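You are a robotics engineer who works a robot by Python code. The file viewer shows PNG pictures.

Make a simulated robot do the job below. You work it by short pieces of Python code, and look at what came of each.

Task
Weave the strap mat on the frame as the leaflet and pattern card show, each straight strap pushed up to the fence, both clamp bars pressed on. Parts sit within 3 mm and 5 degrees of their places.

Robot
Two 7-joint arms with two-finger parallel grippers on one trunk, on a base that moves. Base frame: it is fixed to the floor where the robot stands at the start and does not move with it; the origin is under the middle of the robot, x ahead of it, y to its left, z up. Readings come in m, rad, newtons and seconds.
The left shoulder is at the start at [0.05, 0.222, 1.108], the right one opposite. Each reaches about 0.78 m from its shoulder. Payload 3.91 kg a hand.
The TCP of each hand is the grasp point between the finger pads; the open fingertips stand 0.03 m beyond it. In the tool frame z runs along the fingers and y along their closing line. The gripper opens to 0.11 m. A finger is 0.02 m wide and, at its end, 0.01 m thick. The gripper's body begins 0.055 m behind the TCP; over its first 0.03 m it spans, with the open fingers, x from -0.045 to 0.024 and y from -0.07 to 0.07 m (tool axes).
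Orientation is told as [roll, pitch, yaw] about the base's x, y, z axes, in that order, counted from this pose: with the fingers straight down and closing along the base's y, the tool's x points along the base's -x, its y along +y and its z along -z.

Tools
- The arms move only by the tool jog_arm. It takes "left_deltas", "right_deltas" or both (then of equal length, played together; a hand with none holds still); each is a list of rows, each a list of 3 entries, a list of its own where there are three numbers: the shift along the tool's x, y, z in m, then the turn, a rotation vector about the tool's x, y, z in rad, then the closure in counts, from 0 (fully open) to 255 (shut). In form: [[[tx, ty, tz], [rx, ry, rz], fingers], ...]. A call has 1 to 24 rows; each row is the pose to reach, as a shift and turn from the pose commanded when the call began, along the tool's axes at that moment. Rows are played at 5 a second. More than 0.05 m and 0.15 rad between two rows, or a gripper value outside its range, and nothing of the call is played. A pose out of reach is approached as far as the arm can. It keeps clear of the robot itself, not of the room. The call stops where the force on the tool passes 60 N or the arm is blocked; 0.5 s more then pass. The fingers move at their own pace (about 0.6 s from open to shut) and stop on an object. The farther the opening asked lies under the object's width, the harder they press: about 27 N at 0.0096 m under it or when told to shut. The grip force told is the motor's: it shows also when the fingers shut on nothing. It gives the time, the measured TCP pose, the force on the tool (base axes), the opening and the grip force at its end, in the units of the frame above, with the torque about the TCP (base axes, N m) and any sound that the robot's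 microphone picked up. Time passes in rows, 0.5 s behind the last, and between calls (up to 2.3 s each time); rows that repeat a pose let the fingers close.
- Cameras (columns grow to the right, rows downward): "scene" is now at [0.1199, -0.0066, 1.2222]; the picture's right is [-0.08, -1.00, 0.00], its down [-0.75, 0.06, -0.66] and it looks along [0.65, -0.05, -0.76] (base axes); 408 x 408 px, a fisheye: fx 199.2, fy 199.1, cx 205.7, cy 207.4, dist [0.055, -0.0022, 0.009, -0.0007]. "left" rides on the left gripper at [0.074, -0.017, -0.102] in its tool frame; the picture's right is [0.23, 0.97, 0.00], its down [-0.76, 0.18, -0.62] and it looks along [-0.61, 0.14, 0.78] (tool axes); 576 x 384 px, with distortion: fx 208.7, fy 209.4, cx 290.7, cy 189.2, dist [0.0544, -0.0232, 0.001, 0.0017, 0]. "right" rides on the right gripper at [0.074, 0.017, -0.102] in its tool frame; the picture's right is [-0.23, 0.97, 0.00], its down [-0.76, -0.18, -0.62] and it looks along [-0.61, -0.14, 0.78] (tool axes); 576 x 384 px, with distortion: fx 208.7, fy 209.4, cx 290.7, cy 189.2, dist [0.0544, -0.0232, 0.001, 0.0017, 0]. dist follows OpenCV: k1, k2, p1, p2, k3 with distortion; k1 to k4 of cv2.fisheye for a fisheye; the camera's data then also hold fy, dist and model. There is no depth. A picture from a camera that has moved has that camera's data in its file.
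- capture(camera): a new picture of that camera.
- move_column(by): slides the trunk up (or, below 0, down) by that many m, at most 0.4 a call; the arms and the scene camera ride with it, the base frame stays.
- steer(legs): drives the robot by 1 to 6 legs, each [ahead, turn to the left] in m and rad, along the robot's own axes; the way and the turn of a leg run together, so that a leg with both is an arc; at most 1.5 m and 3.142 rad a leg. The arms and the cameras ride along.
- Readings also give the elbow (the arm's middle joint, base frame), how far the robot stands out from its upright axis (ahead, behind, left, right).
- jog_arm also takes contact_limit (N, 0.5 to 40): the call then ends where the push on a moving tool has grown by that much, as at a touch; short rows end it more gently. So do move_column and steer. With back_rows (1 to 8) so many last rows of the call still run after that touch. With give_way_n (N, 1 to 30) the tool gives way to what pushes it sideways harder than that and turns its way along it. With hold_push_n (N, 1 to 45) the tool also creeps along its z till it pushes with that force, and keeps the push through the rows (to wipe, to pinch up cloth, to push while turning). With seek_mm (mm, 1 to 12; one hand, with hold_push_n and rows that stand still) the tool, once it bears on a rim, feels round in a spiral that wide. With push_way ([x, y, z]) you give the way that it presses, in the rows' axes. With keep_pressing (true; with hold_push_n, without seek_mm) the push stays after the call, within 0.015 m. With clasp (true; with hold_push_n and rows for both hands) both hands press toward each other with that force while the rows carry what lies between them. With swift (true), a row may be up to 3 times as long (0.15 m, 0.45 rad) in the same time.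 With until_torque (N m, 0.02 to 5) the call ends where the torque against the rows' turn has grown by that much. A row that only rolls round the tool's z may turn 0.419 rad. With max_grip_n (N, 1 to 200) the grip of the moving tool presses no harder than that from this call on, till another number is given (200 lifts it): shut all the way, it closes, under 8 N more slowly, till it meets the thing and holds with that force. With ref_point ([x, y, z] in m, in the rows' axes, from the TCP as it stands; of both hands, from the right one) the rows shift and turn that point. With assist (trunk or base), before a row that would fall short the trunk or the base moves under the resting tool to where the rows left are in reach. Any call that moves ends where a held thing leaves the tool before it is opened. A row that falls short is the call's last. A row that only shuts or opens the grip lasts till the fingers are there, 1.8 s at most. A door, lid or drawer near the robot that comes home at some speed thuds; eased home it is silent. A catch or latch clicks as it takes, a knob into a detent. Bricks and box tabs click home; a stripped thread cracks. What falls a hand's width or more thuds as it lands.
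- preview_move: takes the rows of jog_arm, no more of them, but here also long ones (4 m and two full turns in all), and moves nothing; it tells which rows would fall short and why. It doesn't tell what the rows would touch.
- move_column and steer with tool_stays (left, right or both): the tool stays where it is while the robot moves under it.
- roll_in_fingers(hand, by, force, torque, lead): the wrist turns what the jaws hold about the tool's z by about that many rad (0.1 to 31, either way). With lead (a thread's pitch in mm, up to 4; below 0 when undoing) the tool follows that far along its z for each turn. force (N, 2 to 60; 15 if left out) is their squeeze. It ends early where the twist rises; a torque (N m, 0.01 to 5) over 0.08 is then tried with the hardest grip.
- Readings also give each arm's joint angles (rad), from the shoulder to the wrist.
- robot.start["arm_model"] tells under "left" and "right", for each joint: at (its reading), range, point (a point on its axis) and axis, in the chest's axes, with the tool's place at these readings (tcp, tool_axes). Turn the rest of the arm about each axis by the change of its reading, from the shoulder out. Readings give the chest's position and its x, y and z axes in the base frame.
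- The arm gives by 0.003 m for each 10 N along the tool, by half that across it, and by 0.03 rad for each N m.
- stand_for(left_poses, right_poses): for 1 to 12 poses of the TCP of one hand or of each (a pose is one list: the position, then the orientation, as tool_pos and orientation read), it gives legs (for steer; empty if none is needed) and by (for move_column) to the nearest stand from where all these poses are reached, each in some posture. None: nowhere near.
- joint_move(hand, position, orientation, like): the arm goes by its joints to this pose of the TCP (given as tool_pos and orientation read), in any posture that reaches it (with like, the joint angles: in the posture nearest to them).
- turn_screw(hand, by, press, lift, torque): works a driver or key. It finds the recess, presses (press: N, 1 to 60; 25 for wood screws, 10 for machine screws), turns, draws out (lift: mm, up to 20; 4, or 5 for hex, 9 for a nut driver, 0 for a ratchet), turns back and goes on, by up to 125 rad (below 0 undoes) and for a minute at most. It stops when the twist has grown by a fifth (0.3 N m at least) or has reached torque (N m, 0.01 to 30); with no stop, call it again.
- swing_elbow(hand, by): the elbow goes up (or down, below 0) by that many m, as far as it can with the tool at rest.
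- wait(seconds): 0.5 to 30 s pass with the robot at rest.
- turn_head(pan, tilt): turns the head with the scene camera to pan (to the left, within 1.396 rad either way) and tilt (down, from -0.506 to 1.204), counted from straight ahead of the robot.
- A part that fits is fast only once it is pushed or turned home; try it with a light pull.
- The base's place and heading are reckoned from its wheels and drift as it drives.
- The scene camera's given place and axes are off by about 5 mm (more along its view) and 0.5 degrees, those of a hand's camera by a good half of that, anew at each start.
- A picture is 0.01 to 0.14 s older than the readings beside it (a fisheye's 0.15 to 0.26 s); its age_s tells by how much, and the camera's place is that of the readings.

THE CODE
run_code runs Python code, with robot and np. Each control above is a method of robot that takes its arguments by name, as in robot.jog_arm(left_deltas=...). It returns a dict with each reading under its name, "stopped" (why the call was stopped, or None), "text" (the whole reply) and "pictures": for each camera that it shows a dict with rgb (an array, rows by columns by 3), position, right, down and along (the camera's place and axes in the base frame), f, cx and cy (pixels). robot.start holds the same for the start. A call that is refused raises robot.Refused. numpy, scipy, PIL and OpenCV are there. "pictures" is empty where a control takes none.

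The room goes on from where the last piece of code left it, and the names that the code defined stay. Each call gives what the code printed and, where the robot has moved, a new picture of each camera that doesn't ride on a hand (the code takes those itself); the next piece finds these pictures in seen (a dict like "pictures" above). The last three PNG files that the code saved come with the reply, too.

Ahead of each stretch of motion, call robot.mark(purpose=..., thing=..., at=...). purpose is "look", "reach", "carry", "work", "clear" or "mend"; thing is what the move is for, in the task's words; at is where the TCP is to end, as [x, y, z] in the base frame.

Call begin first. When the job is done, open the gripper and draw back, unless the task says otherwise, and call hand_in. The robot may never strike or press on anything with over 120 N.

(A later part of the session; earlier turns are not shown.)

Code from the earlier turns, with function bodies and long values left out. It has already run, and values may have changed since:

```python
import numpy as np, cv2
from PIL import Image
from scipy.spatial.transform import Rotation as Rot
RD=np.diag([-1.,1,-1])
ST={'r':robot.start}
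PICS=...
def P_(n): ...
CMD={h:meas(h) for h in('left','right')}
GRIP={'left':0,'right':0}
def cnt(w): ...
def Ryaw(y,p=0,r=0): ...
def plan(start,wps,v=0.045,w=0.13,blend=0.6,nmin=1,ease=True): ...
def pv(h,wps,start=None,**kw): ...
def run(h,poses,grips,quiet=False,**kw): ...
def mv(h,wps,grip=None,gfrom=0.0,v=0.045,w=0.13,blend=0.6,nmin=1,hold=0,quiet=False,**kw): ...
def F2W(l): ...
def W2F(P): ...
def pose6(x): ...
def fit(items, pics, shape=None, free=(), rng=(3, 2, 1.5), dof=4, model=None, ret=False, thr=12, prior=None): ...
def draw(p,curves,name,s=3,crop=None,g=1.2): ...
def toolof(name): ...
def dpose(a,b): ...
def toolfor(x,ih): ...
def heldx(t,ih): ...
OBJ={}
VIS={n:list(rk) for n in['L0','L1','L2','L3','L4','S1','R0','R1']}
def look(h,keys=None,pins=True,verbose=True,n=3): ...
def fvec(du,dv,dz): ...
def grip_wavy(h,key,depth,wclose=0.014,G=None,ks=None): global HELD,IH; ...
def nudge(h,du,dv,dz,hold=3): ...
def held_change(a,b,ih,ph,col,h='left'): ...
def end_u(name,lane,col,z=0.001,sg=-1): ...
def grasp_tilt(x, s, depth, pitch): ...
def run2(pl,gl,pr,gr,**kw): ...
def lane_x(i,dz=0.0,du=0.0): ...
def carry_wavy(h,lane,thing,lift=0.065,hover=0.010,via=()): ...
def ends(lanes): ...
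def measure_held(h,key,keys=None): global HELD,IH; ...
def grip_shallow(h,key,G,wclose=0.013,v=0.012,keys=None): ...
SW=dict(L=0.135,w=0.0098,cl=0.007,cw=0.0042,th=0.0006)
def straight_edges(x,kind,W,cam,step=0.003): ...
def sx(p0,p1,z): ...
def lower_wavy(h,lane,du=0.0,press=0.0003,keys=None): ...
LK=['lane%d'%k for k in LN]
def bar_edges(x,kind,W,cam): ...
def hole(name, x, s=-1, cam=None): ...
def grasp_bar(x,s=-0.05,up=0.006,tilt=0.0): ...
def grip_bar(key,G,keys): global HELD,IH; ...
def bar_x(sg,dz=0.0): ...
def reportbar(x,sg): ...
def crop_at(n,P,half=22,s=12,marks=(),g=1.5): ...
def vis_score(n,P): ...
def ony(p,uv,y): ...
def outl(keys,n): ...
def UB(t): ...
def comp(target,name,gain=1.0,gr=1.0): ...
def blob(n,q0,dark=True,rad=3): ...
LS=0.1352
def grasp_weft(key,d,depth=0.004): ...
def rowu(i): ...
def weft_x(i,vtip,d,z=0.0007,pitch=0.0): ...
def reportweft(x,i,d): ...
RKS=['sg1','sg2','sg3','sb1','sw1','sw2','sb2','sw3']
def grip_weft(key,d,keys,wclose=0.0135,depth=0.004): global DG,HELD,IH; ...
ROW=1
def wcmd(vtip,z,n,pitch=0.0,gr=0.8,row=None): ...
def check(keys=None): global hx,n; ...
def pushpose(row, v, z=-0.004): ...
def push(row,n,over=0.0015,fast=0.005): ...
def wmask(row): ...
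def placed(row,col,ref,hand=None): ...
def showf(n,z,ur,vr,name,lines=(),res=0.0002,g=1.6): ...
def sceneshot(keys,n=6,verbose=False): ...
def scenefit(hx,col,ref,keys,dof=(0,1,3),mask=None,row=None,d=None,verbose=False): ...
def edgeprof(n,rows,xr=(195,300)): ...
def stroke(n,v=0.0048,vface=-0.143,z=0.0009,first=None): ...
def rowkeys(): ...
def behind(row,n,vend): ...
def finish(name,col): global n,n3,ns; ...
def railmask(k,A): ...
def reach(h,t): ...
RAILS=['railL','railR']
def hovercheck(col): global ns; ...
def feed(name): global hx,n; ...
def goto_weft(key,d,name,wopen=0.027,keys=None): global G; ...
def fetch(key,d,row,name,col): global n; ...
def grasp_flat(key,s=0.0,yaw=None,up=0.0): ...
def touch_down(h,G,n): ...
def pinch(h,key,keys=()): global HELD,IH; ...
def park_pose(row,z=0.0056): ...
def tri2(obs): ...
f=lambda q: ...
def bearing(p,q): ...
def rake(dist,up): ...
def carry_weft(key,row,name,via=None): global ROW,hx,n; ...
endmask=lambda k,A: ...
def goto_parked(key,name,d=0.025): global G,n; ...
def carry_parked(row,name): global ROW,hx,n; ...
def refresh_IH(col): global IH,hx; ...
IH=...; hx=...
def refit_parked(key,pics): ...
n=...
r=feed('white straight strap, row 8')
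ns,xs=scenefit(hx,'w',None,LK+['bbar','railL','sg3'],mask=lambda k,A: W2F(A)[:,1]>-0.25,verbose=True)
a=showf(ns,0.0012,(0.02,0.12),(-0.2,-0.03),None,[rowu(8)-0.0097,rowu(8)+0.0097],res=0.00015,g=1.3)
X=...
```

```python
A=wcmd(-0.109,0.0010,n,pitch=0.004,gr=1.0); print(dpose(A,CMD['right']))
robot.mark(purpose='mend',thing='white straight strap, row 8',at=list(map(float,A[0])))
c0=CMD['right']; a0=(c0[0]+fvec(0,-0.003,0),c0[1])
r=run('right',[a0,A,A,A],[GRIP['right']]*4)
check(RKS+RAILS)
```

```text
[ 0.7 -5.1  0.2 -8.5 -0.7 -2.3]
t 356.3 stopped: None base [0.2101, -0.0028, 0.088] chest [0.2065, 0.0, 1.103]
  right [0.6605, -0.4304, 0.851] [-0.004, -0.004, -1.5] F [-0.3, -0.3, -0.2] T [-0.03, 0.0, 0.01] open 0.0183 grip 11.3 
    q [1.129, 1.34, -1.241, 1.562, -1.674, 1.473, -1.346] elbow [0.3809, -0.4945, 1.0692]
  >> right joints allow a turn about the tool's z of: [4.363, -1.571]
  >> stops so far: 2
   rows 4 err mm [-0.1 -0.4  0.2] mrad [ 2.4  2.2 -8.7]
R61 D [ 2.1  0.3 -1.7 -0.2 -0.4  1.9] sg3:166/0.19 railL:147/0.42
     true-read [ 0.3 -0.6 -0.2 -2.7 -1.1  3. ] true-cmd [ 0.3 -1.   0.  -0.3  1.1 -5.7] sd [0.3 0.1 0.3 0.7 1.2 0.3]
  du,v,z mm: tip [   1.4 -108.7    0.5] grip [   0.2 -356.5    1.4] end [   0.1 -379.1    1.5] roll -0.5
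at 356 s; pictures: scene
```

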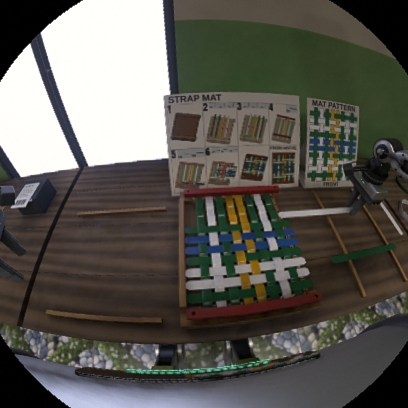

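```python
def feed2(name,pitch=0.003,gr=0.5,z=0.0011,slow=0.0025):
    global n,hx
    vt=-0.153+2*LS-DG
    robot.mark(purpose='work',thing=name,at=list(map(float,UB(toolfor(weft_x(ROW,vt,DG),IH))[0])))
    ez=(UB(toolof(n))[0]-CMD['right'][0])[2]
    A=wcmd(-0.099,z,n,pitch,gr); B=wcmd(vt,z+0.4*min(ez+0.0002,0),n,pitch,gr); B=(B[0],A[1])
    poses=plan(CMD['right'],[(A[0],A[1],slow),(B[0],B[1],0.0048)],ease=False)+[B]
    r=run('right',poses,[GRIP['right']]*len(poses),contact_limit=3)
    check(rowkeys()+['railL']); return r
r=feed2('white straight strap, row 8')
if not r['stopped']: finish('white straight strap, row 8','w')
```

```text
t 366.2 stopped: None base [0.2101, -0.0028, 0.088] chest [0.2065, 0.0, 1.103]
  right [0.6454, -0.2279, 0.8498] [-0.002, -0.006, -1.499] F [0.2, 0.6, -0.1] T [0.03, -0.02, 0.0] open 0.0183 grip 11.4 
    q [1.145, 1.012, -1.246, 1.888, -1.796, 1.606, -0.719] elbow [0.4571, -0.4436, 1.0363]
  >> right joints allow a turn about the tool's z of: [3.665, -2.269]
  >> stops so far: 2
   rows 46 err mm [ 0.6 -0.7 -0.7] mrad [ 0.2 -1.  -9.7]
R62 D [ 0.4 -0.9 -0.   0.1  1.7 -0.1] pts:8/2.68 lane7:113/0.35 lane8:187/0.46 lane6:14/0.70 bbar:30/0.69
     true-read [-0.3 -0.5  0.7 -0.9  3.1 -0.7] true-cmd [  0.3  -1.2  -0.   -0.7   2.1 -10.4] sd [0.2 0.2 0.1 1.3 0.9 0.2]
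  du,v,z mm: tip [ 1.9 94.5  0.2] grip [  -0.  -153.2    1. ] end [  -0.2 -175.9    1.1] roll 1.6
None 0.0002 [0.0, 0.1, 0.9]
t 371.4 stopped: stopped in row 14 (right hand): the force on the tool changed by as much as was asked; the commanded pose now lies on the row's line, as far along as the tool got base [0.2101, -0.0028, 0.088] chest [0.2065, -0.0001, 1.1031]
  right [0.6446, -0.2207, 0.8496] [-0.002, -0.005, -1.49] F [0.3, -1.2, -0.8] T [-0.06, 0.02, -0.02] open 0.0002 grip 20.0 
    q [1.169, 0.998, -1.278, 1.892, -1.791, 1.597, -0.705] elbow [0.4595, -0.4429, 1.0393]
  >> right joints allow a turn about the tool's z of: [3.665, -2.269]
  >> stops so far: 2
  >> stopped in row 14 (right hand): the force on the tool changed by as much as was asked; the commanded pose now lies on the row's line, as far along as the tool got
   rows 15 err mm [0. 0. 0.] mrad [0. 0. 0.]
R63 D [ 0.3 -0.1 -0.2  0.2  0.2 -0.5] pts:6/1.45 lane7:153/0.44 lane8:197/0.48 lane6:29/0.44 bbar:32/1.26
     true-read [-0.2 -0.1  0.9 -0.3  2.1 -1.1] true-cmd [-0.2 -0.1  0.9 -0.3  2.1 -1.1] sd [0.2 0.2 0.1 1.2 0.8 0.2]
tcp [   0.2 -145.4   26.8]
fit: {'R63': (15, 0.04)} {}
  du,v,z mm: tip [ -0.1 134.6   0.7] grip [-0.1 -0.8  0.7] end [  -0.1 -135.8    0.7] roll 0.0
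fit: {'S51': (142, 0.18)} {}
  du,v,z mm: tip [ -0.6 134.5   0.7] grip [ 0.2 -0.9  0.7] end [   1.  -135.9    0.7] roll 0.0
at 371 s; pictures: scene, a.png
```

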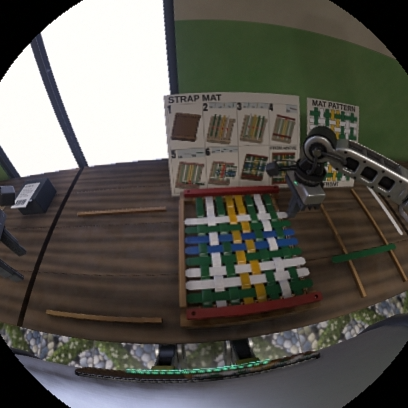

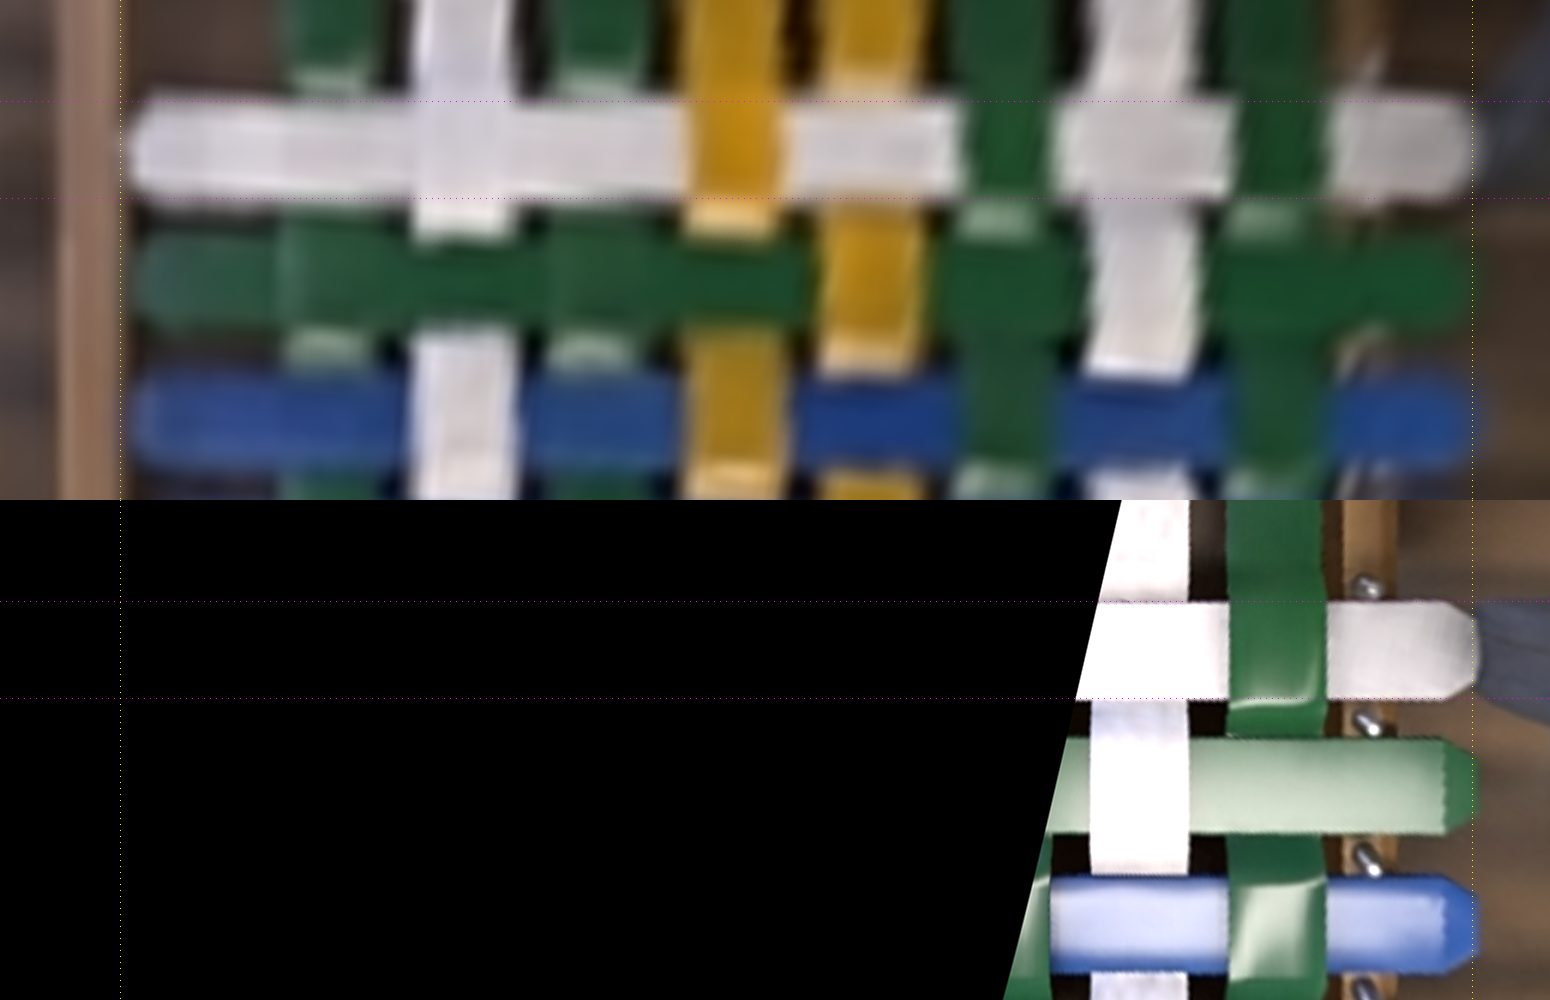

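```python
D9=0.028
G=grasp_flat('sw3',-(LS-D9),OBJ['sw3'][0][3]-np.pi); g=UB(G); c0=CMD['right']; print(g[0])
wr=[(c0[0]+fvec(0,-0.02,0),c0[1],0.02),(np.array([0.63,-0.44,0.86]),Ryaw(-2.25)),(g[0]+[-0.002,0.025,0.034],g[1]),(g[0]+[0,0,0.013],g[1],0.018)]
t=pv('right',[(w[0],w[1]) for w in wr]+[(g[0]-[0,0,0.003],g[1])])['text']
if 'every row' in t:
    robot.mark(purpose='reach',thing='white straight strap, row 9',at=list(map(float,g[0])))
    poses=plan(c0,wr); r=run('right',poses+[poses[-1]]*2,[255.0]*2+[cnt(0.027)]*len(poses))
    n=look('right',['sw3','sg3']+RAILS,pins=False); print('aim',dpose(toolof(n),G))
    draw(P_(n),outl(VIS[n],n),'a.png',2,None,1.2)
```

```text
[ 0.6101 -0.668   0.8098]
every row is in reach
t 375.3 stopped: None base [0.2101, -0.0028, 0.088] chest [0.2065, 0.0, 1.1032]
  right [0.6078, -0.6673, 0.8234] [0.0, 0.004, -3.07] F [-0.2, 0.6, -0.7] T [-0.03, -0.01, 0.0] open 0.027 grip 0.0 
    q [1.023, 1.321, -1.141, 0.674, -1.567, 1.4, -0.661] elbow [0.3806, -0.4915, 1.0657]
  >> right joints allow a turn about the tool's z of: [3.665, -2.269]
  >> stops so far: 2
   rows 19 err mm [-2.3  0.7  0.6] mrad [ 0.3 -4.  -3.3]
R64 D [ 1.7 -1.2 -0.3  0.3 -2.2  0. ] sw3:86/0.30 sg3:120/0.21 railL:48/0.35 railR:98/0.29
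     true-read [-0.7 -0.7  0.8 -1.2 -2.9 -0.7] true-cmd [-3.   0.   1.4 -0.9 -6.9 -4. ] sd [0.2 0.1 0.1 0.6 0.7 0.5]
aim [-3.   0.  14.4 -0.8 -6.9 -4. ]
at 375 s; pictures: scene, a.png
```

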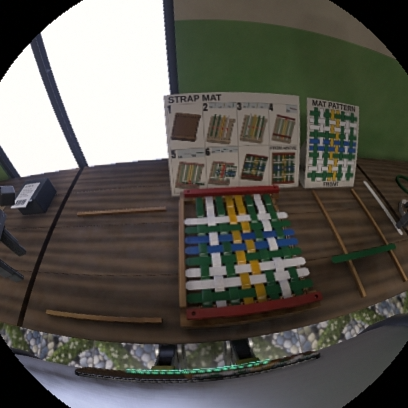

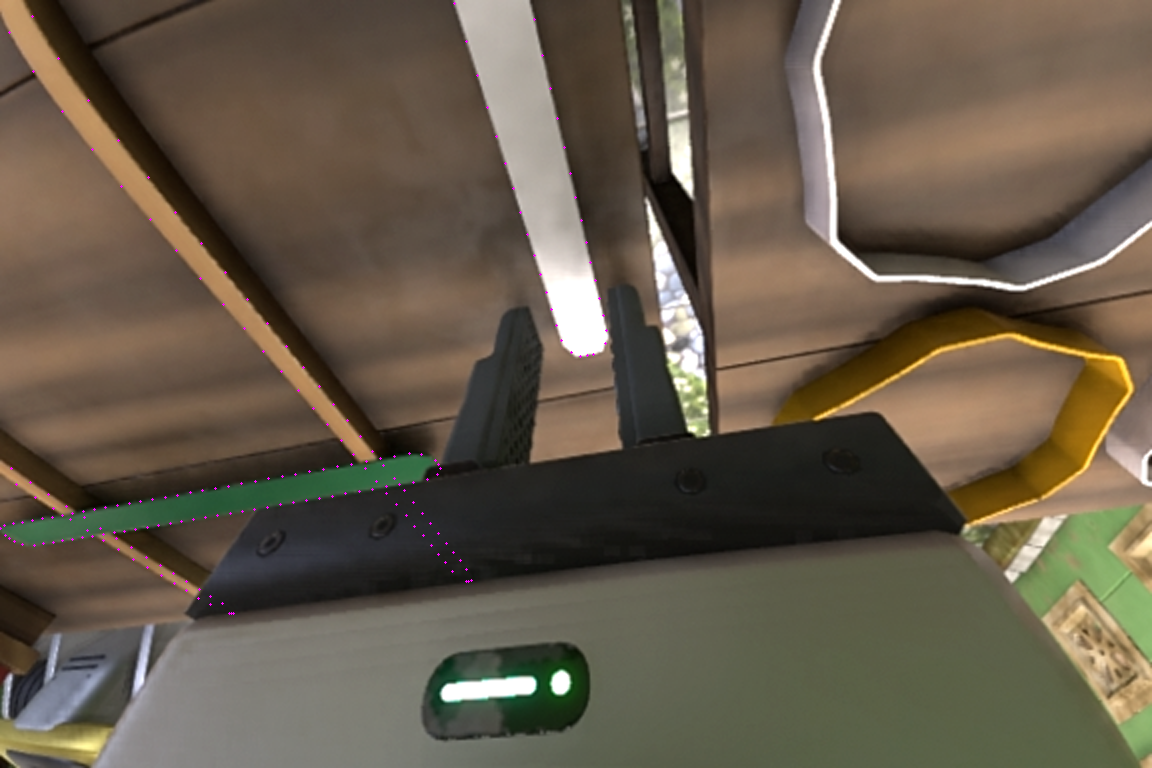

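```python
r=touch_down('right',G,n)
n=look('right',['sw3','sg3']+RAILS,pins=False); e=dpose(toolof(n),G); print('aim',e)
if r['stopped'] and abs(e[1])<3:
    n=pinch('right','sw3',['sg3']+RAILS); DG=LS-IH[0][0]; print('d',DG,Rot.from_matrix((RD@Rot.from_rotvec([0,0,np.pi]).as_matrix()).T@IH[1]).as_rotvec())
    if abs(ST['r']['right_opening']-0.018)<0.0012:
        c0=CMD['right']; robot.mark(purpose='carry',thing='white straight strap, row 9',at=list(map(float,UB(toolfor(weft_x(9,-0.122,DG,z=0.0045),IH))[0])))
        r=mv('right',[(c0[0]+[-0.002,0,0.016],c0[1])],v=0.010,hold=1)
        n2=look('right',['sg3']+RAILS,pins=False); hx=heldx(toolof(n2),IH)
        Image.fromarray(np.clip(np.hstack([cv2.resize(PICS[k][0]['rgbf'][0:200,210:320],None,fx=5,fy=5,interpolation=cv2.INTER_CUBIC) for k in(n,n2)]),0,255).astype(np.uint8)).save('a.png')
        ns=sceneshot(LK+['bbar','sg3']+RAILS)
        draw(P_(ns),[straight_edges(hx,'s',SW,P_(ns)['position'])[0][::3]],'b.png',14,(350,165,408,240),1.4)
```

```text
t 377.6 stopped: stopped in row 9 (right hand): the force on the tool changed by as much as was asked; the commanded pose now lies on the row's line, as far along as the tool got base [0.2101, -0.0028, 0.088] chest [0.2065, 0.0, 1.1031]
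  right [0.6117, -0.6664, 0.8083] [0.003, -0.004, -3.07] F [0.9, 0.8, 1.5] T [-0.01, 0.01, -0.01] open 0.027 grip 0.2 
    q [1.018, 1.272, -1.145, 0.602, -1.573, 1.382, -0.688] elbow [0.3934, -0.4884, 1.0527]
  >> right joints allow a turn about the tool's z of: [3.665, -2.269]
  >> stops so far: 2
  >> stopped in row 9 (right hand): the force on the tool changed by as much as was asked; the commanded pose now lies on the row's line, as far along as the tool got
   rows 10 err mm [0. 0. 0.] mrad [0. 0. 0.]
R65 D [ 1.3 -0.8 -1.3 -3.1  0.4 -3. ] sw3:77/0.39 sg3:106/0.19 railL:42/0.43 railR:81/0.25
     true-read [-1.  -1.6  1.7  0.6 -1.7 -1. ] true-cmd [-1.  -1.6  1.7  0.6 -1.7 -1. ] sd [0.3 0.1 0.1 0.7 0.7 0.6]
aim [ 0.6 -0.   0.2 -2.7  2.1 -4.3]
t 378.4 stopped: None base [0.2101, -0.0028, 0.088] chest [0.2065, 0.0, 1.1031]
  right [0.61, -0.6673, 0.8109] [0.003, -0.004, -3.07] F [-0.9, 0.2, -0.1] T [0.01, 0.01, 0.01] open 0.0183 grip 14.5 
    q [1.012, 1.278, -1.145, 0.611, -1.569, 1.381, -0.686] elbow [0.3936, -0.4865, 1.0555]
  >> right joints allow a turn about the tool's z of: [3.665, -2.269]
  >> stops so far: 2
   rows 3 err mm [-1.7 -0.9  3. ] mrad [0. 0. 0.]
R66 D [ 1.1 -1.4 -0.5 -2.8 -1.2 -0.4] sg3:107/0.17 railL:41/0.42 railR:82/0.28 held:63/0.21
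     true-read [ 0.5 -1.2 -0.5  0.3 -1.8  0.2] true-cmd [-1.2 -2.1  2.5  0.3 -1.8  0.2] sd [0.3 0.2 0.3 0.8 0.8 0.8]
held [ 0.7193 -0.6588  0.7804  0.0752 -0.     -0.    ] frame [ 106.6 -589.6  -43.3] [-4.8 -0.  -0. ] sd [0.2 0.2 0.1 1.6 0.2 0.2]
moved [-0.  -0.7 -0.  -3.2 -0.  -0. ]
in hand [ 0.1069 -0.0002  0.0297] [-3.1388 -0.0002  0.0035]
d 0.02831294704539658 [ 0.0028 -0.0022 -0.0001]
t 379.4 stopped: None base [0.2101, -0.0028, 0.088] chest [0.2065, 0.0, 1.1031]
  right [0.6099, -0.6659, 0.8257] [0.003, -0.004, -3.07] F [-0.3, -0.3, 0.0] T [0.01, -0.05, 0.0] open 0.0183 grip 13.9 
    q [1.037, 1.309, -1.141, 0.658, -1.583, 1.414, -0.663] elbow [0.3883, -0.4923, 1.0603]
  >> right joints allow a turn about the tool's z of: [3.665, -2.269]
  >> stops so far: 2
   rows 4 err mm [0.2 0.5 1.8] mrad [0. 0. 0.]
R67 D [ 0.9 -0.6 -1.2 -1.4 -0.1  1.4] sg3:123/0.18 railL:50/0.36 railR:99/0.19
     true-read [-0.5 -2.  -0.   1.7 -1.4  0.7] true-cmd [-0.3 -1.5  1.8  1.7 -1.4  0.7] sd [0.4 0.2 0.4 0.8 0.8 0.8]
at 379 s; pictures: scene, a.png, b.png
```

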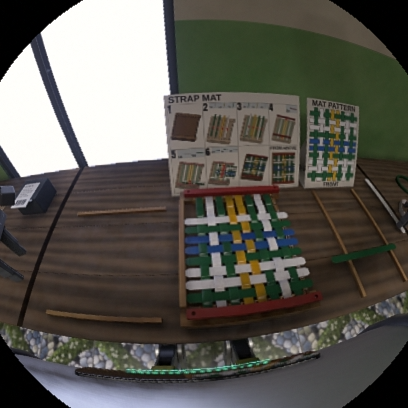

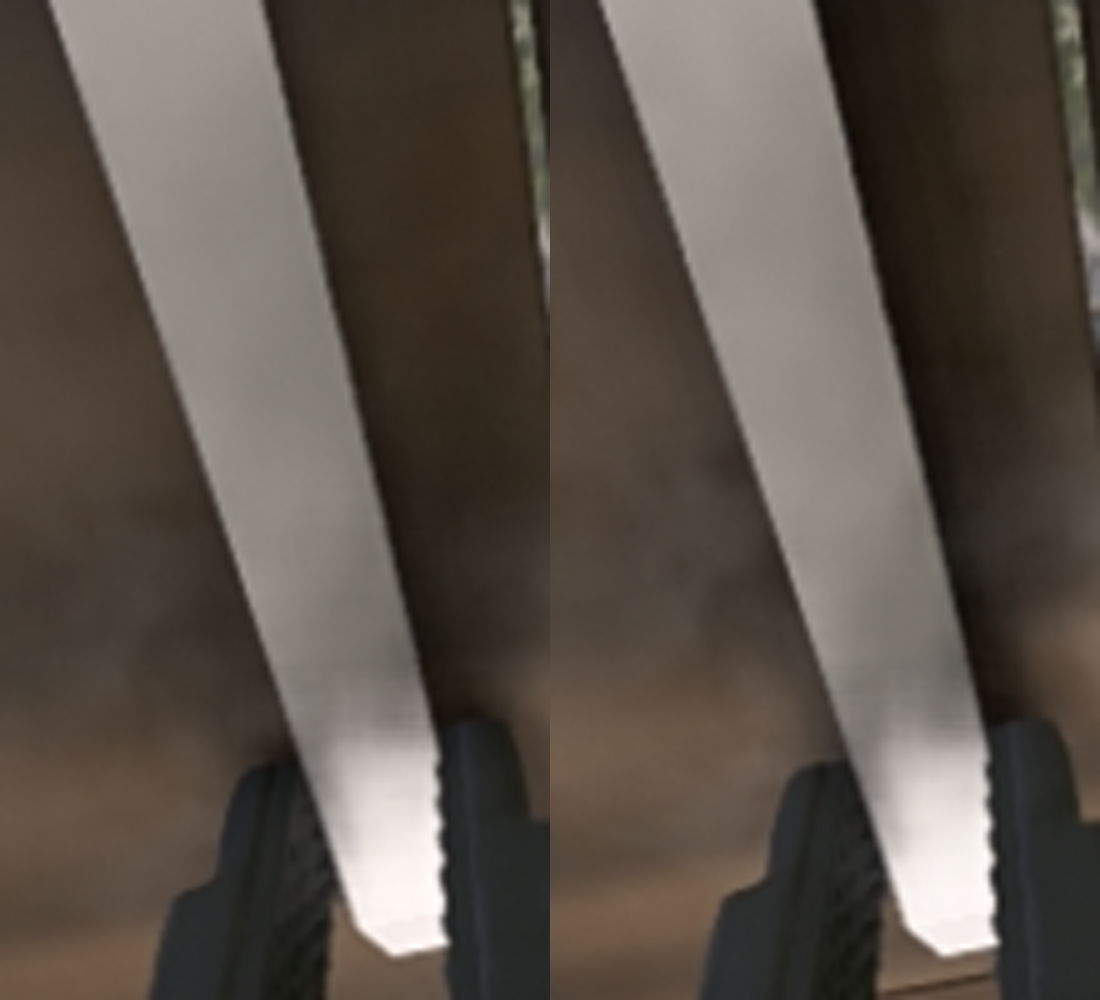

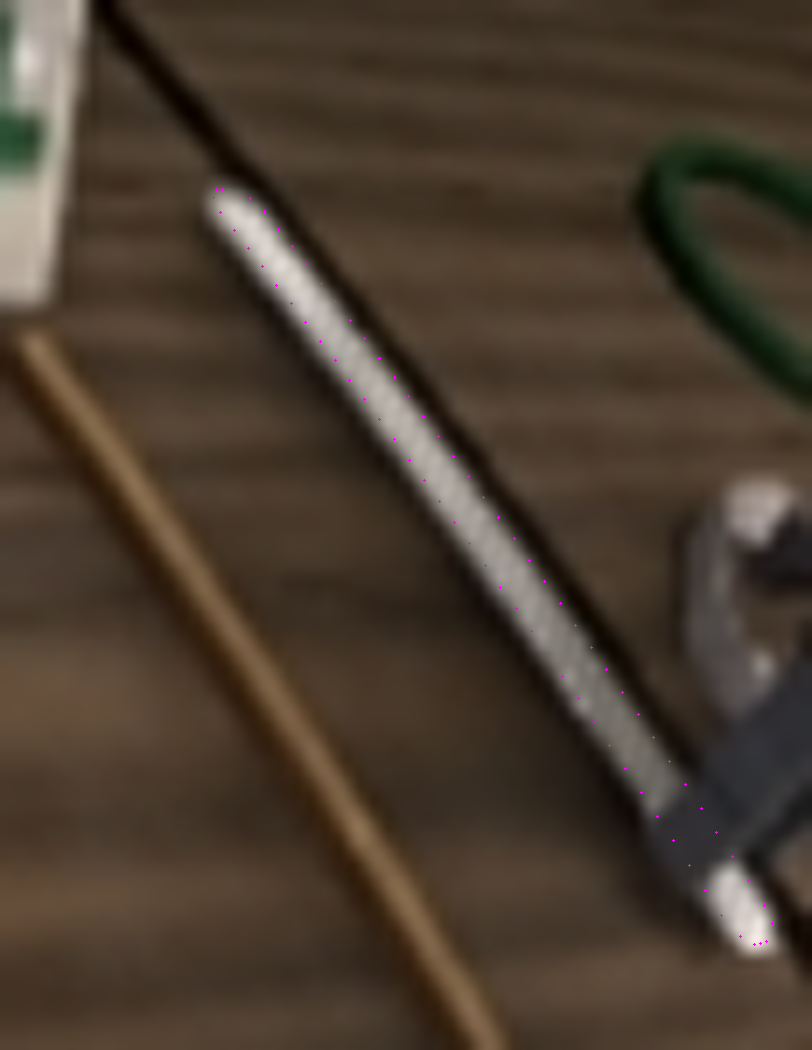

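```python
RKS.remove('sw3'); ROW=9
H=toolfor(weft_x(ROW,-0.122,DG,z=0.0045),IH); hh=comp(H,n2,1,0); c0=CMD['right']; zt=hh[0][2]+0.006
y0=-3.063
wps=[(np.array([0.565,-0.66,zt-0.008]),Ryaw(y0+0.15),0.03),(np.array([0.565,-0.62,zt]),Ryaw(y0+0.8)),(np.array([0.625,-0.53,zt]),Ryaw(y0+1.35)),(hh[0]+fvec(0,-0.032,0.002),hh[1],0.035),(hh[0],hh[1],0.016)]
poses=plan(c0,wps,w=0.12)
print(np.round([(lambda c,R:c+R@[LS,0,0])(*pose6(heldx(p_,IH))) for p_ in poses],3))
E=UB(toolfor(weft_x(ROW,-0.153+2*LS-DG,DG),IH))
t=pv('right',[(w[0],w[1]) for w in wps]+[E])['text']
if 'every row' in t:
    poses+=[poses[-1]]*2; r=run('right',poses,[GRIP['right']]*len(poses))
    check(RKS+RAILS); hovercheck('w'); xh=refresh_IH('w')
```

```text
[[ 0.838 -0.637  0.802]
 [ 0.816 -0.615  0.816]
 [ 0.798 -0.586  0.825]
 [ 0.787 -0.552  0.827]
 [ 0.774 -0.52   0.829]
 [ 0.758 -0.489  0.83 ]
 [ 0.74  -0.46   0.832]
 [ 0.722 -0.43   0.833]
 [ 0.709 -0.397  0.833]
 [ 0.697 -0.364  0.833]
 [ 0.684 -0.334  0.833]
 [ 0.67  -0.307  0.833]
 [ 0.663 -0.282  0.832]
 [ 0.666 -0.257  0.831]
 [ 0.67  -0.234  0.829]
 [ 0.671 -0.216  0.828]
 [ 0.67  -0.202  0.827]
 [ 0.67  -0.194  0.826]]
every row is in reach
t 383.5 stopped: None base [0.2101, -0.0028, 0.088] chest [0.2058, -0.0004, 1.1059]
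  right [0.6875, -0.4346, 0.8592] [0.008, -0.002, -1.488] F [0.0, 0.6, 1.2] T [-0.03, 0.01, -0.03] open 0.0183 grip 14.5 
    q [1.052, 1.243, -1.072, 1.433, -1.733, 1.546, -1.415] elbow [0.4013, -0.4818, 1.056]
  >> right joints allow a turn about the tool's z of: [4.363, -1.571]
  >> stops so far: 2
   rows 20 err mm [-0.9  0.6  2.8] mrad [ 0.6 -5.2  6.2]
R68 D [ 1.6  0.4 -1.4 -0.8 -2.4  1.7] sg3:162/0.26 railL:133/0.26 railR:11/0.43
     true-read [ 0.2 -0.6  0.1 -0.5 -0.4  1.2] true-cmd [-0.7 -0.   2.9  0.2 -5.5  7.5] sd [0.3 0.1 0.4 0.7 1.1 0.3]
  du,v,z mm: tip [  -1.9 -120.5    5.6] grip [  -0.1 -362.6    5.6] end [   0.1 -390.9    5.6] roll -5.5
fit: {'S53': (113, 0.08)} {}
  du,v,z mm: tip [  -1.9 -120.2    5.6] grip [   0.3 -362.3    5.6] end [   0.6 -390.6    5.6] roll -5.5
fit: {'R68': (63, 0.12)} {}
  du,v,z mm: tip [  -1.5 -120.5    5.6] grip [  -0.2 -362.6    5.6] end [  -0.  -390.9    5.6] roll -5.5
at 384 s; pictures: scene, b.png
```

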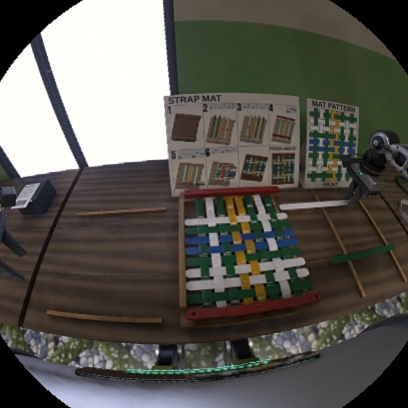

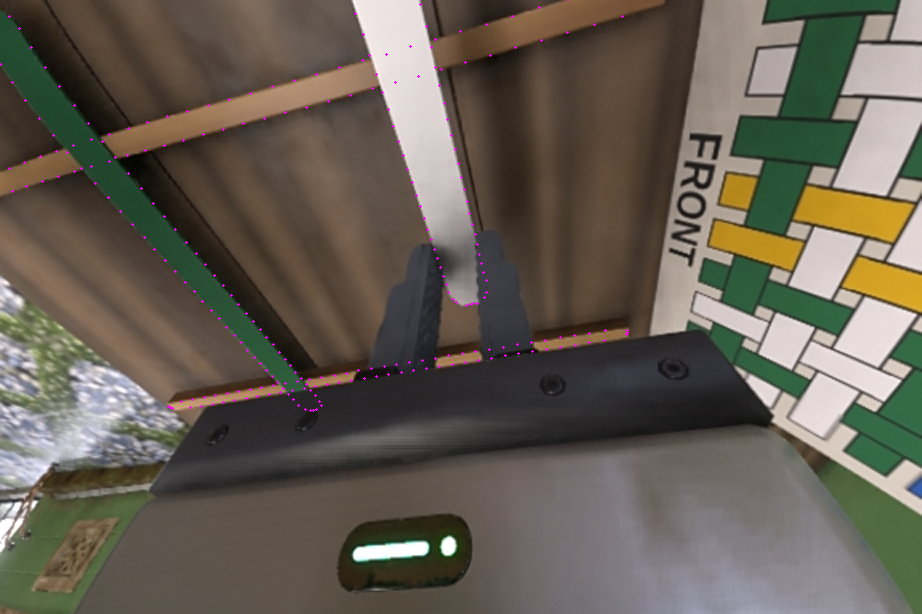

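```python
robot.mark(purpose='work',thing='white straight strap, row 9',at=list(map(float,UB(toolfor(weft_x(ROW,-0.153+2*LS-DG,DG),IH))[0])))
A=wcmd(-0.114,0.0014,n,0.002,0.75); B=wcmd(-0.109,0.0012,n,0.002,0.75)
r=mv('right',[(A[0],A[1],0.004),(B[0],B[1],0.004)],hold=1,contact_limit=3)
check(RKS+RAILS)
```

```text
t 384.9 stopped: None base [0.2101, -0.0028, 0.088] chest [0.2058, -0.0004, 1.1059]
  right [0.6873, -0.4241, 0.8548] [-0.002, -0.002, -1.498] F [0.5, -0.1, -1.1] T [-0.02, 0.0, -0.02] open 0.0183 grip 13.8 
    q [1.045, 1.23, -1.077, 1.452, -1.738, 1.548, -1.374] elbow [0.4059, -0.4797, 1.0529]
  >> right joints allow a turn about the tool's z of: [4.363, -1.571]
  >> stops so far: 2
   rows 6 err mm [-0.4 -0.5  2.8] mrad [2.  0.8 1.8]
R69 D [ 1.   0.  -1.3 -2.1 -0.   2.2] sg3:153/0.24 railL:158/0.27
     true-read [-0.4 -0.3 -0.8 -0.3  0.5  1.4] true-cmd [-0.8 -0.8  2.1  1.7  1.3  3.2] sd [0.3 0.1 0.1 0.7 1.1 0.3]
  du,v,z mm: tip [   0.2 -109.7    0.4] grip [  -0.4 -351.8    0.4] end [  -0.4 -380.1    0.4] roll 5.3
at 385 s; pictures: scene
```

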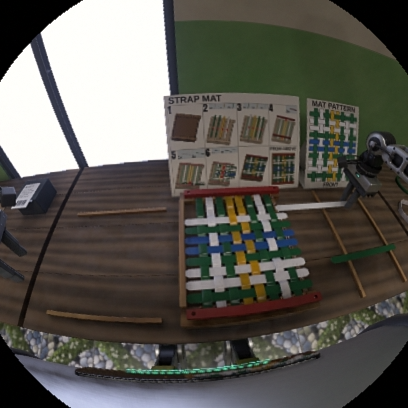

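```python
def feed3(name,dz=0.0):
    global n,hx
    vt=-0.153+2*LS-DG; c,R=pose6(hx); tip=W2F(c+R@[LS,0,0]); gp=W2F(c+R@[-LS+DG,0,0])
    c0=CMD['right']
    # straight on along the row from the present command
    d=UB((F2W([rowu(ROW),gp[1]+vt-tip[1],gp[2]+dz]),np.eye(3)))[0]-UB((F2W(gp),np.eye(3)))[0]
    B=(c0[0]+d,c0[1]); robot.mark(purpose='work',thing=name,at=list(map(float,B[0])))
    poses=plan(c0,[B],v=0.0048,ease=False)+[B]
    r=run('right',poses,[GRIP['right']]*len(poses),contact_limit=3)
    check(rowkeys()+['railL']); return r
r=feed3('white straight strap, row 9')
if not r['stopped']: finish('white straight strap, row 9','w')
```

```text
t 394.2 stopped: None base [0.2101, -0.0028, 0.088] chest [0.2058, -0.0003, 1.1059]
  right [0.6702, -0.2243, 0.8542] [-0.002, -0.002, -1.496] F [-0.4, 0.1, 0.9] T [-0.03, -0.02, 0.02] open 0.0183 grip 14.0 
    q [1.075, 0.932, -1.117, 1.777, -1.845, 1.672, -0.794] elbow [0.4686, -0.4304, 1.0207]
  >> right joints allow a turn about the tool's z of: [3.84, -2.094]
  >> stops so far: 2
   rows 43 err mm [-2.7  1.1  2.2] mrad [2.  0.8 3.8]
R70 D [-0.5  0.4 -0.6  1.1  1.2 -1.1] pts:6/2.84 sg3:11/0.71 lane7:125/0.36 lane8:144/0.49 lane6:17/0.42 bbar:34/0.72
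     true-read [ 0.4 -2.5  0.6  1.   1.  -1.3] true-cmd [-2.3 -1.4  2.8  3.   1.8  2.5] sd [0.2 0.1 0.1 1.1 1.  0.2]
  du,v,z mm: tip [-0.7 88.6  1.4] grip [  -1.5 -153.5    1.1] end [  -1.6 -181.8    1.1] roll 5.7
None 0.0003 [-0.7, 0.9, -0.4]
t 399.6 stopped: stopped in row 15 (right hand): the force on the tool changed by as much as was asked; the commanded pose now lies on the row's line, as far along as the tool got base [0.2101, -0.0028, 0.088] chest [0.2058, -0.0005, 1.1059]
  right [0.6718, -0.2179, 0.8499] [-0.002, 0.0, -1.496] F [0.5, -0.6, -0.5] T [-0.02, 0.02, 0.01] open 0.0003 grip 20.4 
    q [1.07, 0.909, -1.122, 1.772, -1.857, 1.669, -0.778] elbow [0.4702, -0.4262, 1.0185]
  >> right joints allow a turn about the tool's z of: [3.84, -2.269]
  >> stops so far: 2
  >> stopped in row 15 (right hand): the force on the tool changed by as much as was asked; the commanded pose now lies on the row's line, as far along as the tool got
   rows 16 err mm [0. 0. 0.] mrad [0. 0. 0.]
R71 D [ 1.8 -0.4  0.4 -1.7  1.1 -0.5] pts:2/2.29 lane7:139/0.43 lane8:145/0.63 lane6:26/0.46 bbar:40/0.90
     true-read [-0.5 -0.9  0.5 -0.1 -0.2 -1. ] true-cmd [-0.5 -0.9  0.5 -0.1 -0.2 -1. ] sd [0.2 0.2 0.1 1.3 1.  0.2]
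tcp [   0.  -145.5   26.7]
fit: {'R71': (18, 0.09)} {}
  du,v,z mm: tip [ -0.7 134.8   0.7] grip [-0.7 -0.6  0.7] end [  -0.7 -135.6    0.7] roll 0.0
fit: {'S54': (149, 0.14)} {}
  du,v,z mm: tip [  0.  134.7   0.7] grip [-0.4 -0.7  0.7] end [  -0.8 -135.7    0.7] roll 0.0
at 400 s; pictures: scene, a.png
```

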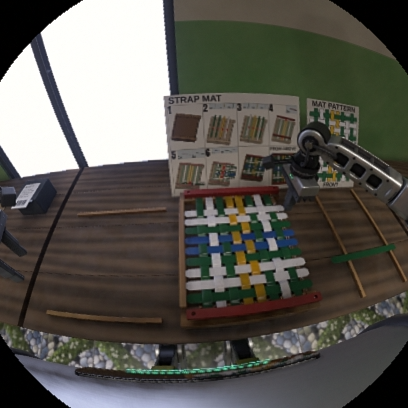

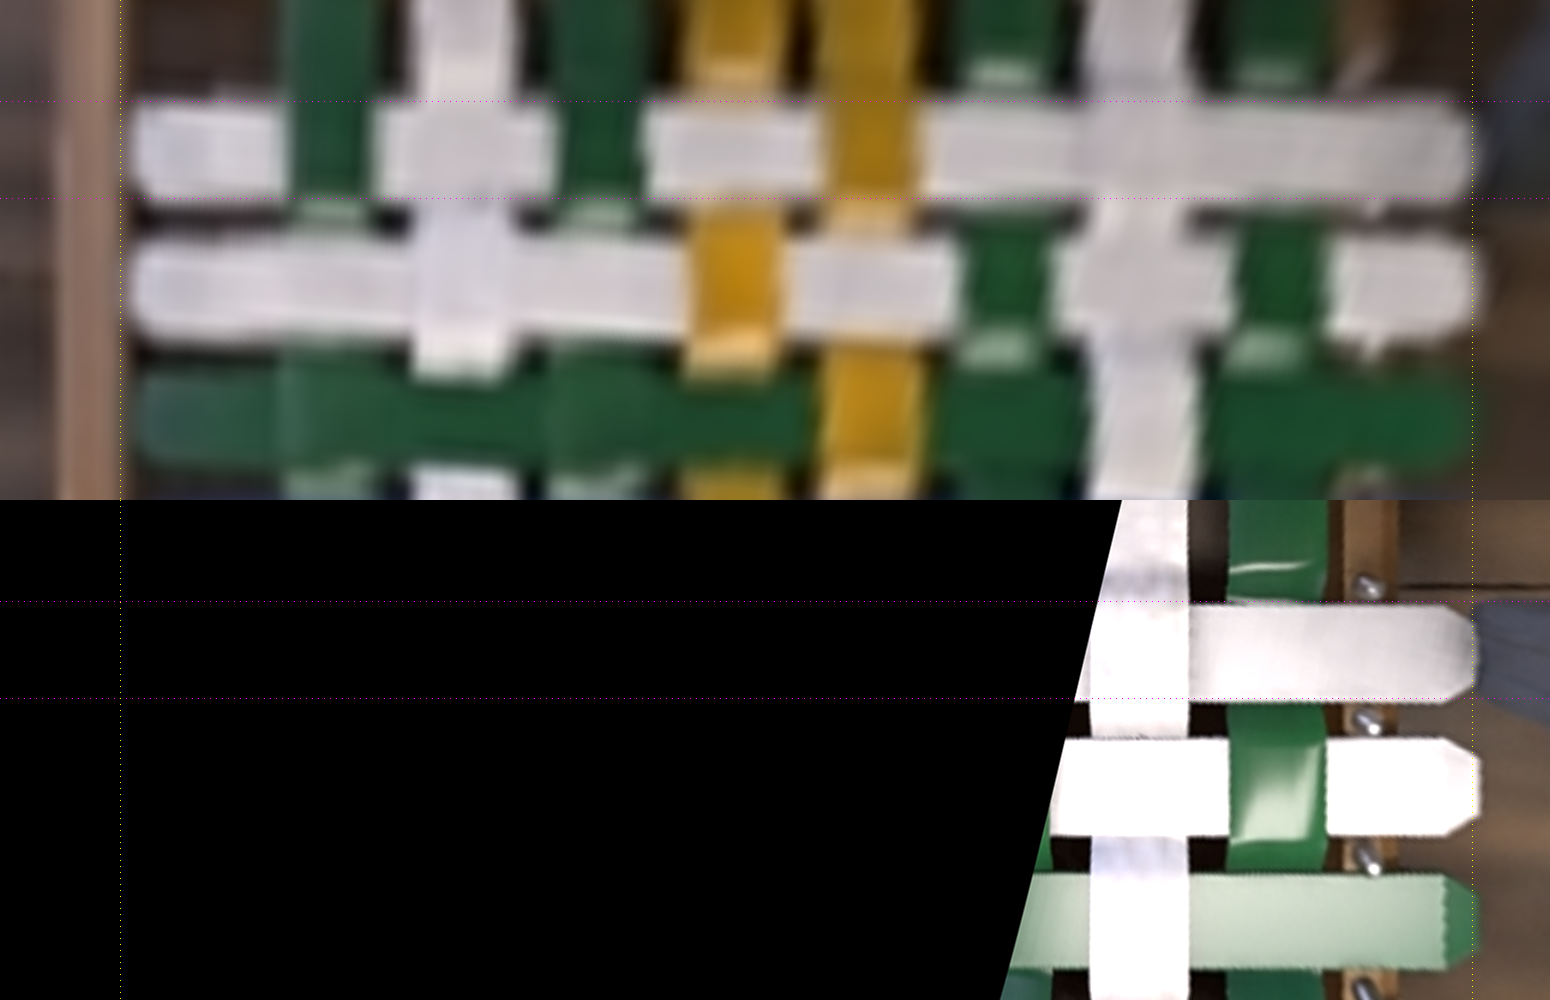

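```python
fetch('sg3',0.053,10,'green straight strap, row 10','g'); xh=refresh_IH('g')
```

```text
t 402.3 stopped: None base [0.2101, -0.0028, 0.088] chest [0.2058, -0.0004, 1.1059]
  right [0.5339, -0.5354, 0.8332] [-0.002, 0.0, -1.496] F [0.1, 0.0, -0.4] T [-0.01, 0.01, -0.01] open 0.027 grip 0.1 
    q [0.766, 1.798, -1.208, 1.695, -1.449, 1.131, -1.656] elbow [0.2698, -0.5109, 1.1447]
  >> right joints allow a turn about the tool's z of: [4.538, -1.222]
  >> stops so far: 2
   rows 13 err mm [ 0.3 -0.8 -0.8] mrad [-0.2  2.  -0.7]
R72 D [-0.3  0.4 -2.2  0.3  0.7  0.8] sg3:92/0.29 railR:122/0.17
     true-read [-0.5 -0.3  0.4  0.7  0.5  0.3] true-cmd [-0.2 -1.2 -0.4  0.5  2.5 -0.4] sd [0.1 0.2 0.3 1.2 0.9 0.6]
aim [-0.2 -1.2 15.6  0.5  2.5 -0.4]
t 403.8 stopped: None base [0.2101, -0.0028, 0.088] chest [0.2058, -0.0004, 1.1059]
  right [0.5337, -0.5334, 0.8177] [0.006, 0.0, -1.496] F [0.5, 0.4, 0.4] T [-0.04, 0.01, 0.0] open 0.0182 grip 11.6 
    q [0.747, 1.78, -1.234, 1.689, -1.459, 1.077, -1.649] elbow [0.2755, -0.5137, 1.143]
  >> right joints allow a turn about the tool's z of: [4.538, -1.222]
  >> stops so far: 2
   rows 5 err mm [-0.1 -0.  -0.7] mrad [ 0.8 -4.2 -1. ]
R73 D [ 1.6  0.1 -1.4  0.9 -0.1  1.6] railR:120/0.14 held:68/0.26
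     true-read [-0.3 -0.9  0.5 -0.1 -0.2  0.5] true-cmd [-0.4 -0.9 -0.2  0.7 -4.4 -0.5] sd [0.4 0.3 0.3 1.3 1.  0.8]
held [ 0.529  -0.4514  0.792   1.6459  0.     -0.    ] frame [ -66.5 -367.7  -31.7] [1566.    0.   -0.] sd [0.3 0.3 0.1 1.4 0.2 0.2]
moved [ 0.1 -0.1 -0.  -3.9  0.  -0. ]
in hand [0.0819 0.0001 0.0262] [ 0.0062 -0.0001 -0.0037] aim [-0.2  0.2  0.2  0.3 -6.2 -0.2] d 0.05334561595677938
t 406.3 stopped: None base [0.2101, -0.0028, 0.088] chest [0.2069, 0.0002, 1.1075]
  right [0.7129, -0.4096, 0.8554] [0.006, 0.0, -1.496] F [0.0, 0.4, 0.2] T [0.01, 0.05, 0.0] open 0.0182 grip 11.6 
    q [1.049, 1.122, -1.025, 1.356, -1.799, 1.581, -1.388] elbow [0.4262, -0.4645, 1.0463]
  >> right joints allow a turn about the tool's z of: [4.363, -1.571]
  >> stops so far: 2
   rows 12 err mm [-0.2  0.1  1. ] mrad [ 0.1  0.2 -5.3]
R74 D [ 0.5 -0.5 -0.8 -1.2 -1.8  0.7] railL:162/0.26 railR:8/0.42
     true-read [ 0.3 -1.1 -0.8  1.2 -1.4  2.3] true-cmd [ 0.1 -1.   0.2  1.4 -1.2 -3. ] sd [0.3 0.2 0.4 1.2 1.1 0.4]
  du,v,z mm: tip [   0.7 -123.     5. ] grip [   0.1 -340.1    4.7] end [  -0.1 -393.4    4.7] roll -1.3
fit: {'S55': (109, 0.03)} {}
  du,v,z mm: tip [   0.7 -123.9    5. ] grip [   0.3 -340.9    4.7] end [   0.1 -394.3    4.7] roll -1.3
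fit: {'R74': (67, 0.25)} {}
  du,v,z mm: tip [   0.5 -123.     5. ] grip [   0.1 -340.1    4.7] end [   0.  -393.4    4.7] roll -1.3
at 406 s; pictures: scene, b.png
```

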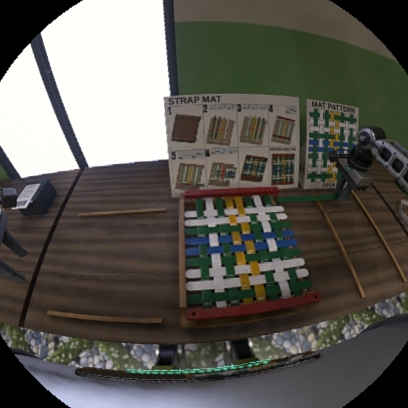

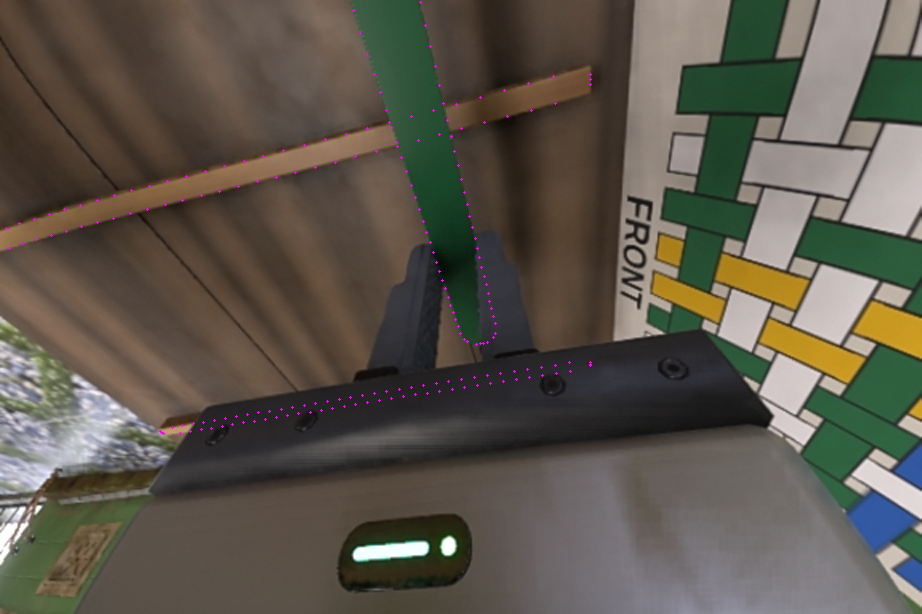

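```python
B=wcmd(-0.109,0.0010,n,0.003,0.6)
robot.mark(purpose='work',thing='green straight strap, row 10',at=list(map(float,B[0])))
A=wcmd(-0.114,0.0012,n,0.003,0.6)
r=mv('right',[(A[0],A[1],0.004),(B[0],B[1],0.004)],hold=1,contact_limit=3)
print(r['stopped'],r['right_contact_force'])
check(RKS+RAILS)
```

```text
t 407.7 stopped: None base [0.2101, -0.0028, 0.088] chest [0.2069, 0.0002, 1.1075]
  right [0.7119, -0.3962, 0.8512] [0.006, -0.004, -1.49] F [-0.5, -0.4, 0.8] T [-0.01, -0.01, 0.0] open 0.0182 grip 11.4 
    q [1.04, 1.11, -1.031, 1.395, -1.812, 1.58, -1.344] elbow [0.4275, -0.4619, 1.0431]
  >> right joints allow a turn about the tool's z of: [4.363, -1.571]
  >> stops so far: 2
   rows 6 err mm [-0.  -0.6  0.5] mrad [-0.  -0.6 -1.2]
None [-0.5, -0.4, 0.8]
R75 D [1.8 0.1 0.1 0.2 0.  0.9] railL:167/0.19
     true-read [ 0.2  0.3  0.6 -0.1 -1.4  2. ] true-cmd [ 0.1 -0.3  1.2 -0.1 -2.   0.8] sd [0.3 0.2 0.5 1.3 1.2 0.5]
  du,v,z mm: tip [  -0.5 -108.3    1.1] grip [   0.1 -325.4    2. ] end [   0.2 -378.7    2.2] roll -1.2
at 408 s; pictures: scene
```

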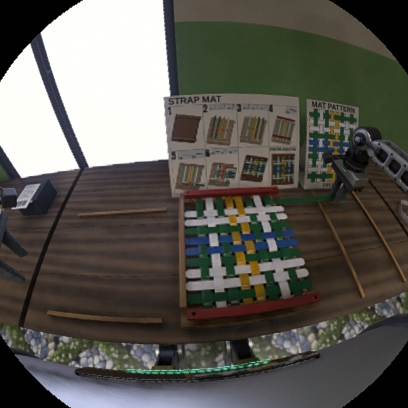

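```python
r=feed3('green straight strap, row 10',dz=-0.0004)
print(r['stopped'],r['right_contact_force'])
```

```text
t 415.7 stopped: None base [0.2101, -0.0028, 0.088] chest [0.2069, 0.0002, 1.1075]
  right [0.6993, -0.2245, 0.8491] [0.006, -0.004, -1.49] F [-0.2, 0.0, -0.4] T [0.0, -0.01, 0.0] open 0.0182 grip 11.7 
    q [1.068, 0.852, -1.087, 1.648, -1.897, 1.679, -0.867] elbow [0.4793, -0.4112, 1.0132]
  >> right joints allow a turn about the tool's z of: [4.014, -2.094]
  >> stops so far: 2
   rows 37 err mm [ 0.6 -0.7 -1.2] mrad [-0.  -0.6 -1.2]
R76 D [ 0.8  0.8  0.3 -0.8  0.1 -1. ] pts:2/3.37 lane7:96/0.28 lane8:96/0.56 lane6:13/1.17 bbar:40/0.52
     true-read [-0.4  0.6  1.5  0.2  0.   0.1] true-cmd [ 0.2 -0.1  0.3  0.2 -0.6 -1.1] sd [0.2 0.2 0.2 1.3 1.1 0.3]
  du,v,z mm: tip [-0.1 64.2 -0.1] grip [   0.  -152.8    0.7] end [   0.1 -206.2    0.9] roll 0.2
None [-0.2, 0.0, -0.4]
at 416 s; pictures: scene
```

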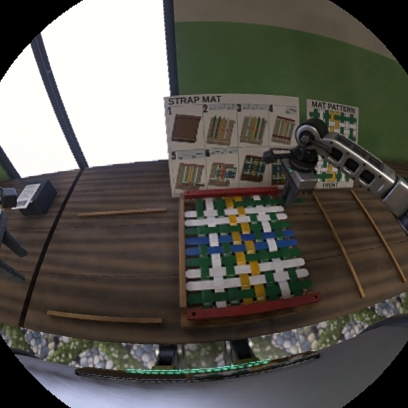

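```python
print(ROW,DG,n,CMD['right'][0],GRIP)
c=robot.capture(camera='right')
print(c['text'][:900])
Image.fromarray(c['pictures']['right']['rgb']).resize((1152,768),Image.LANCZOS).save('a.png')
```

```text
10 0.05334561595677938 R76 [ 0.6987 -0.2238  0.8503] {'left': 139.0909090909091, 'right': 223.70454545454547}
taken
at 416 s; pictures: a.png
```

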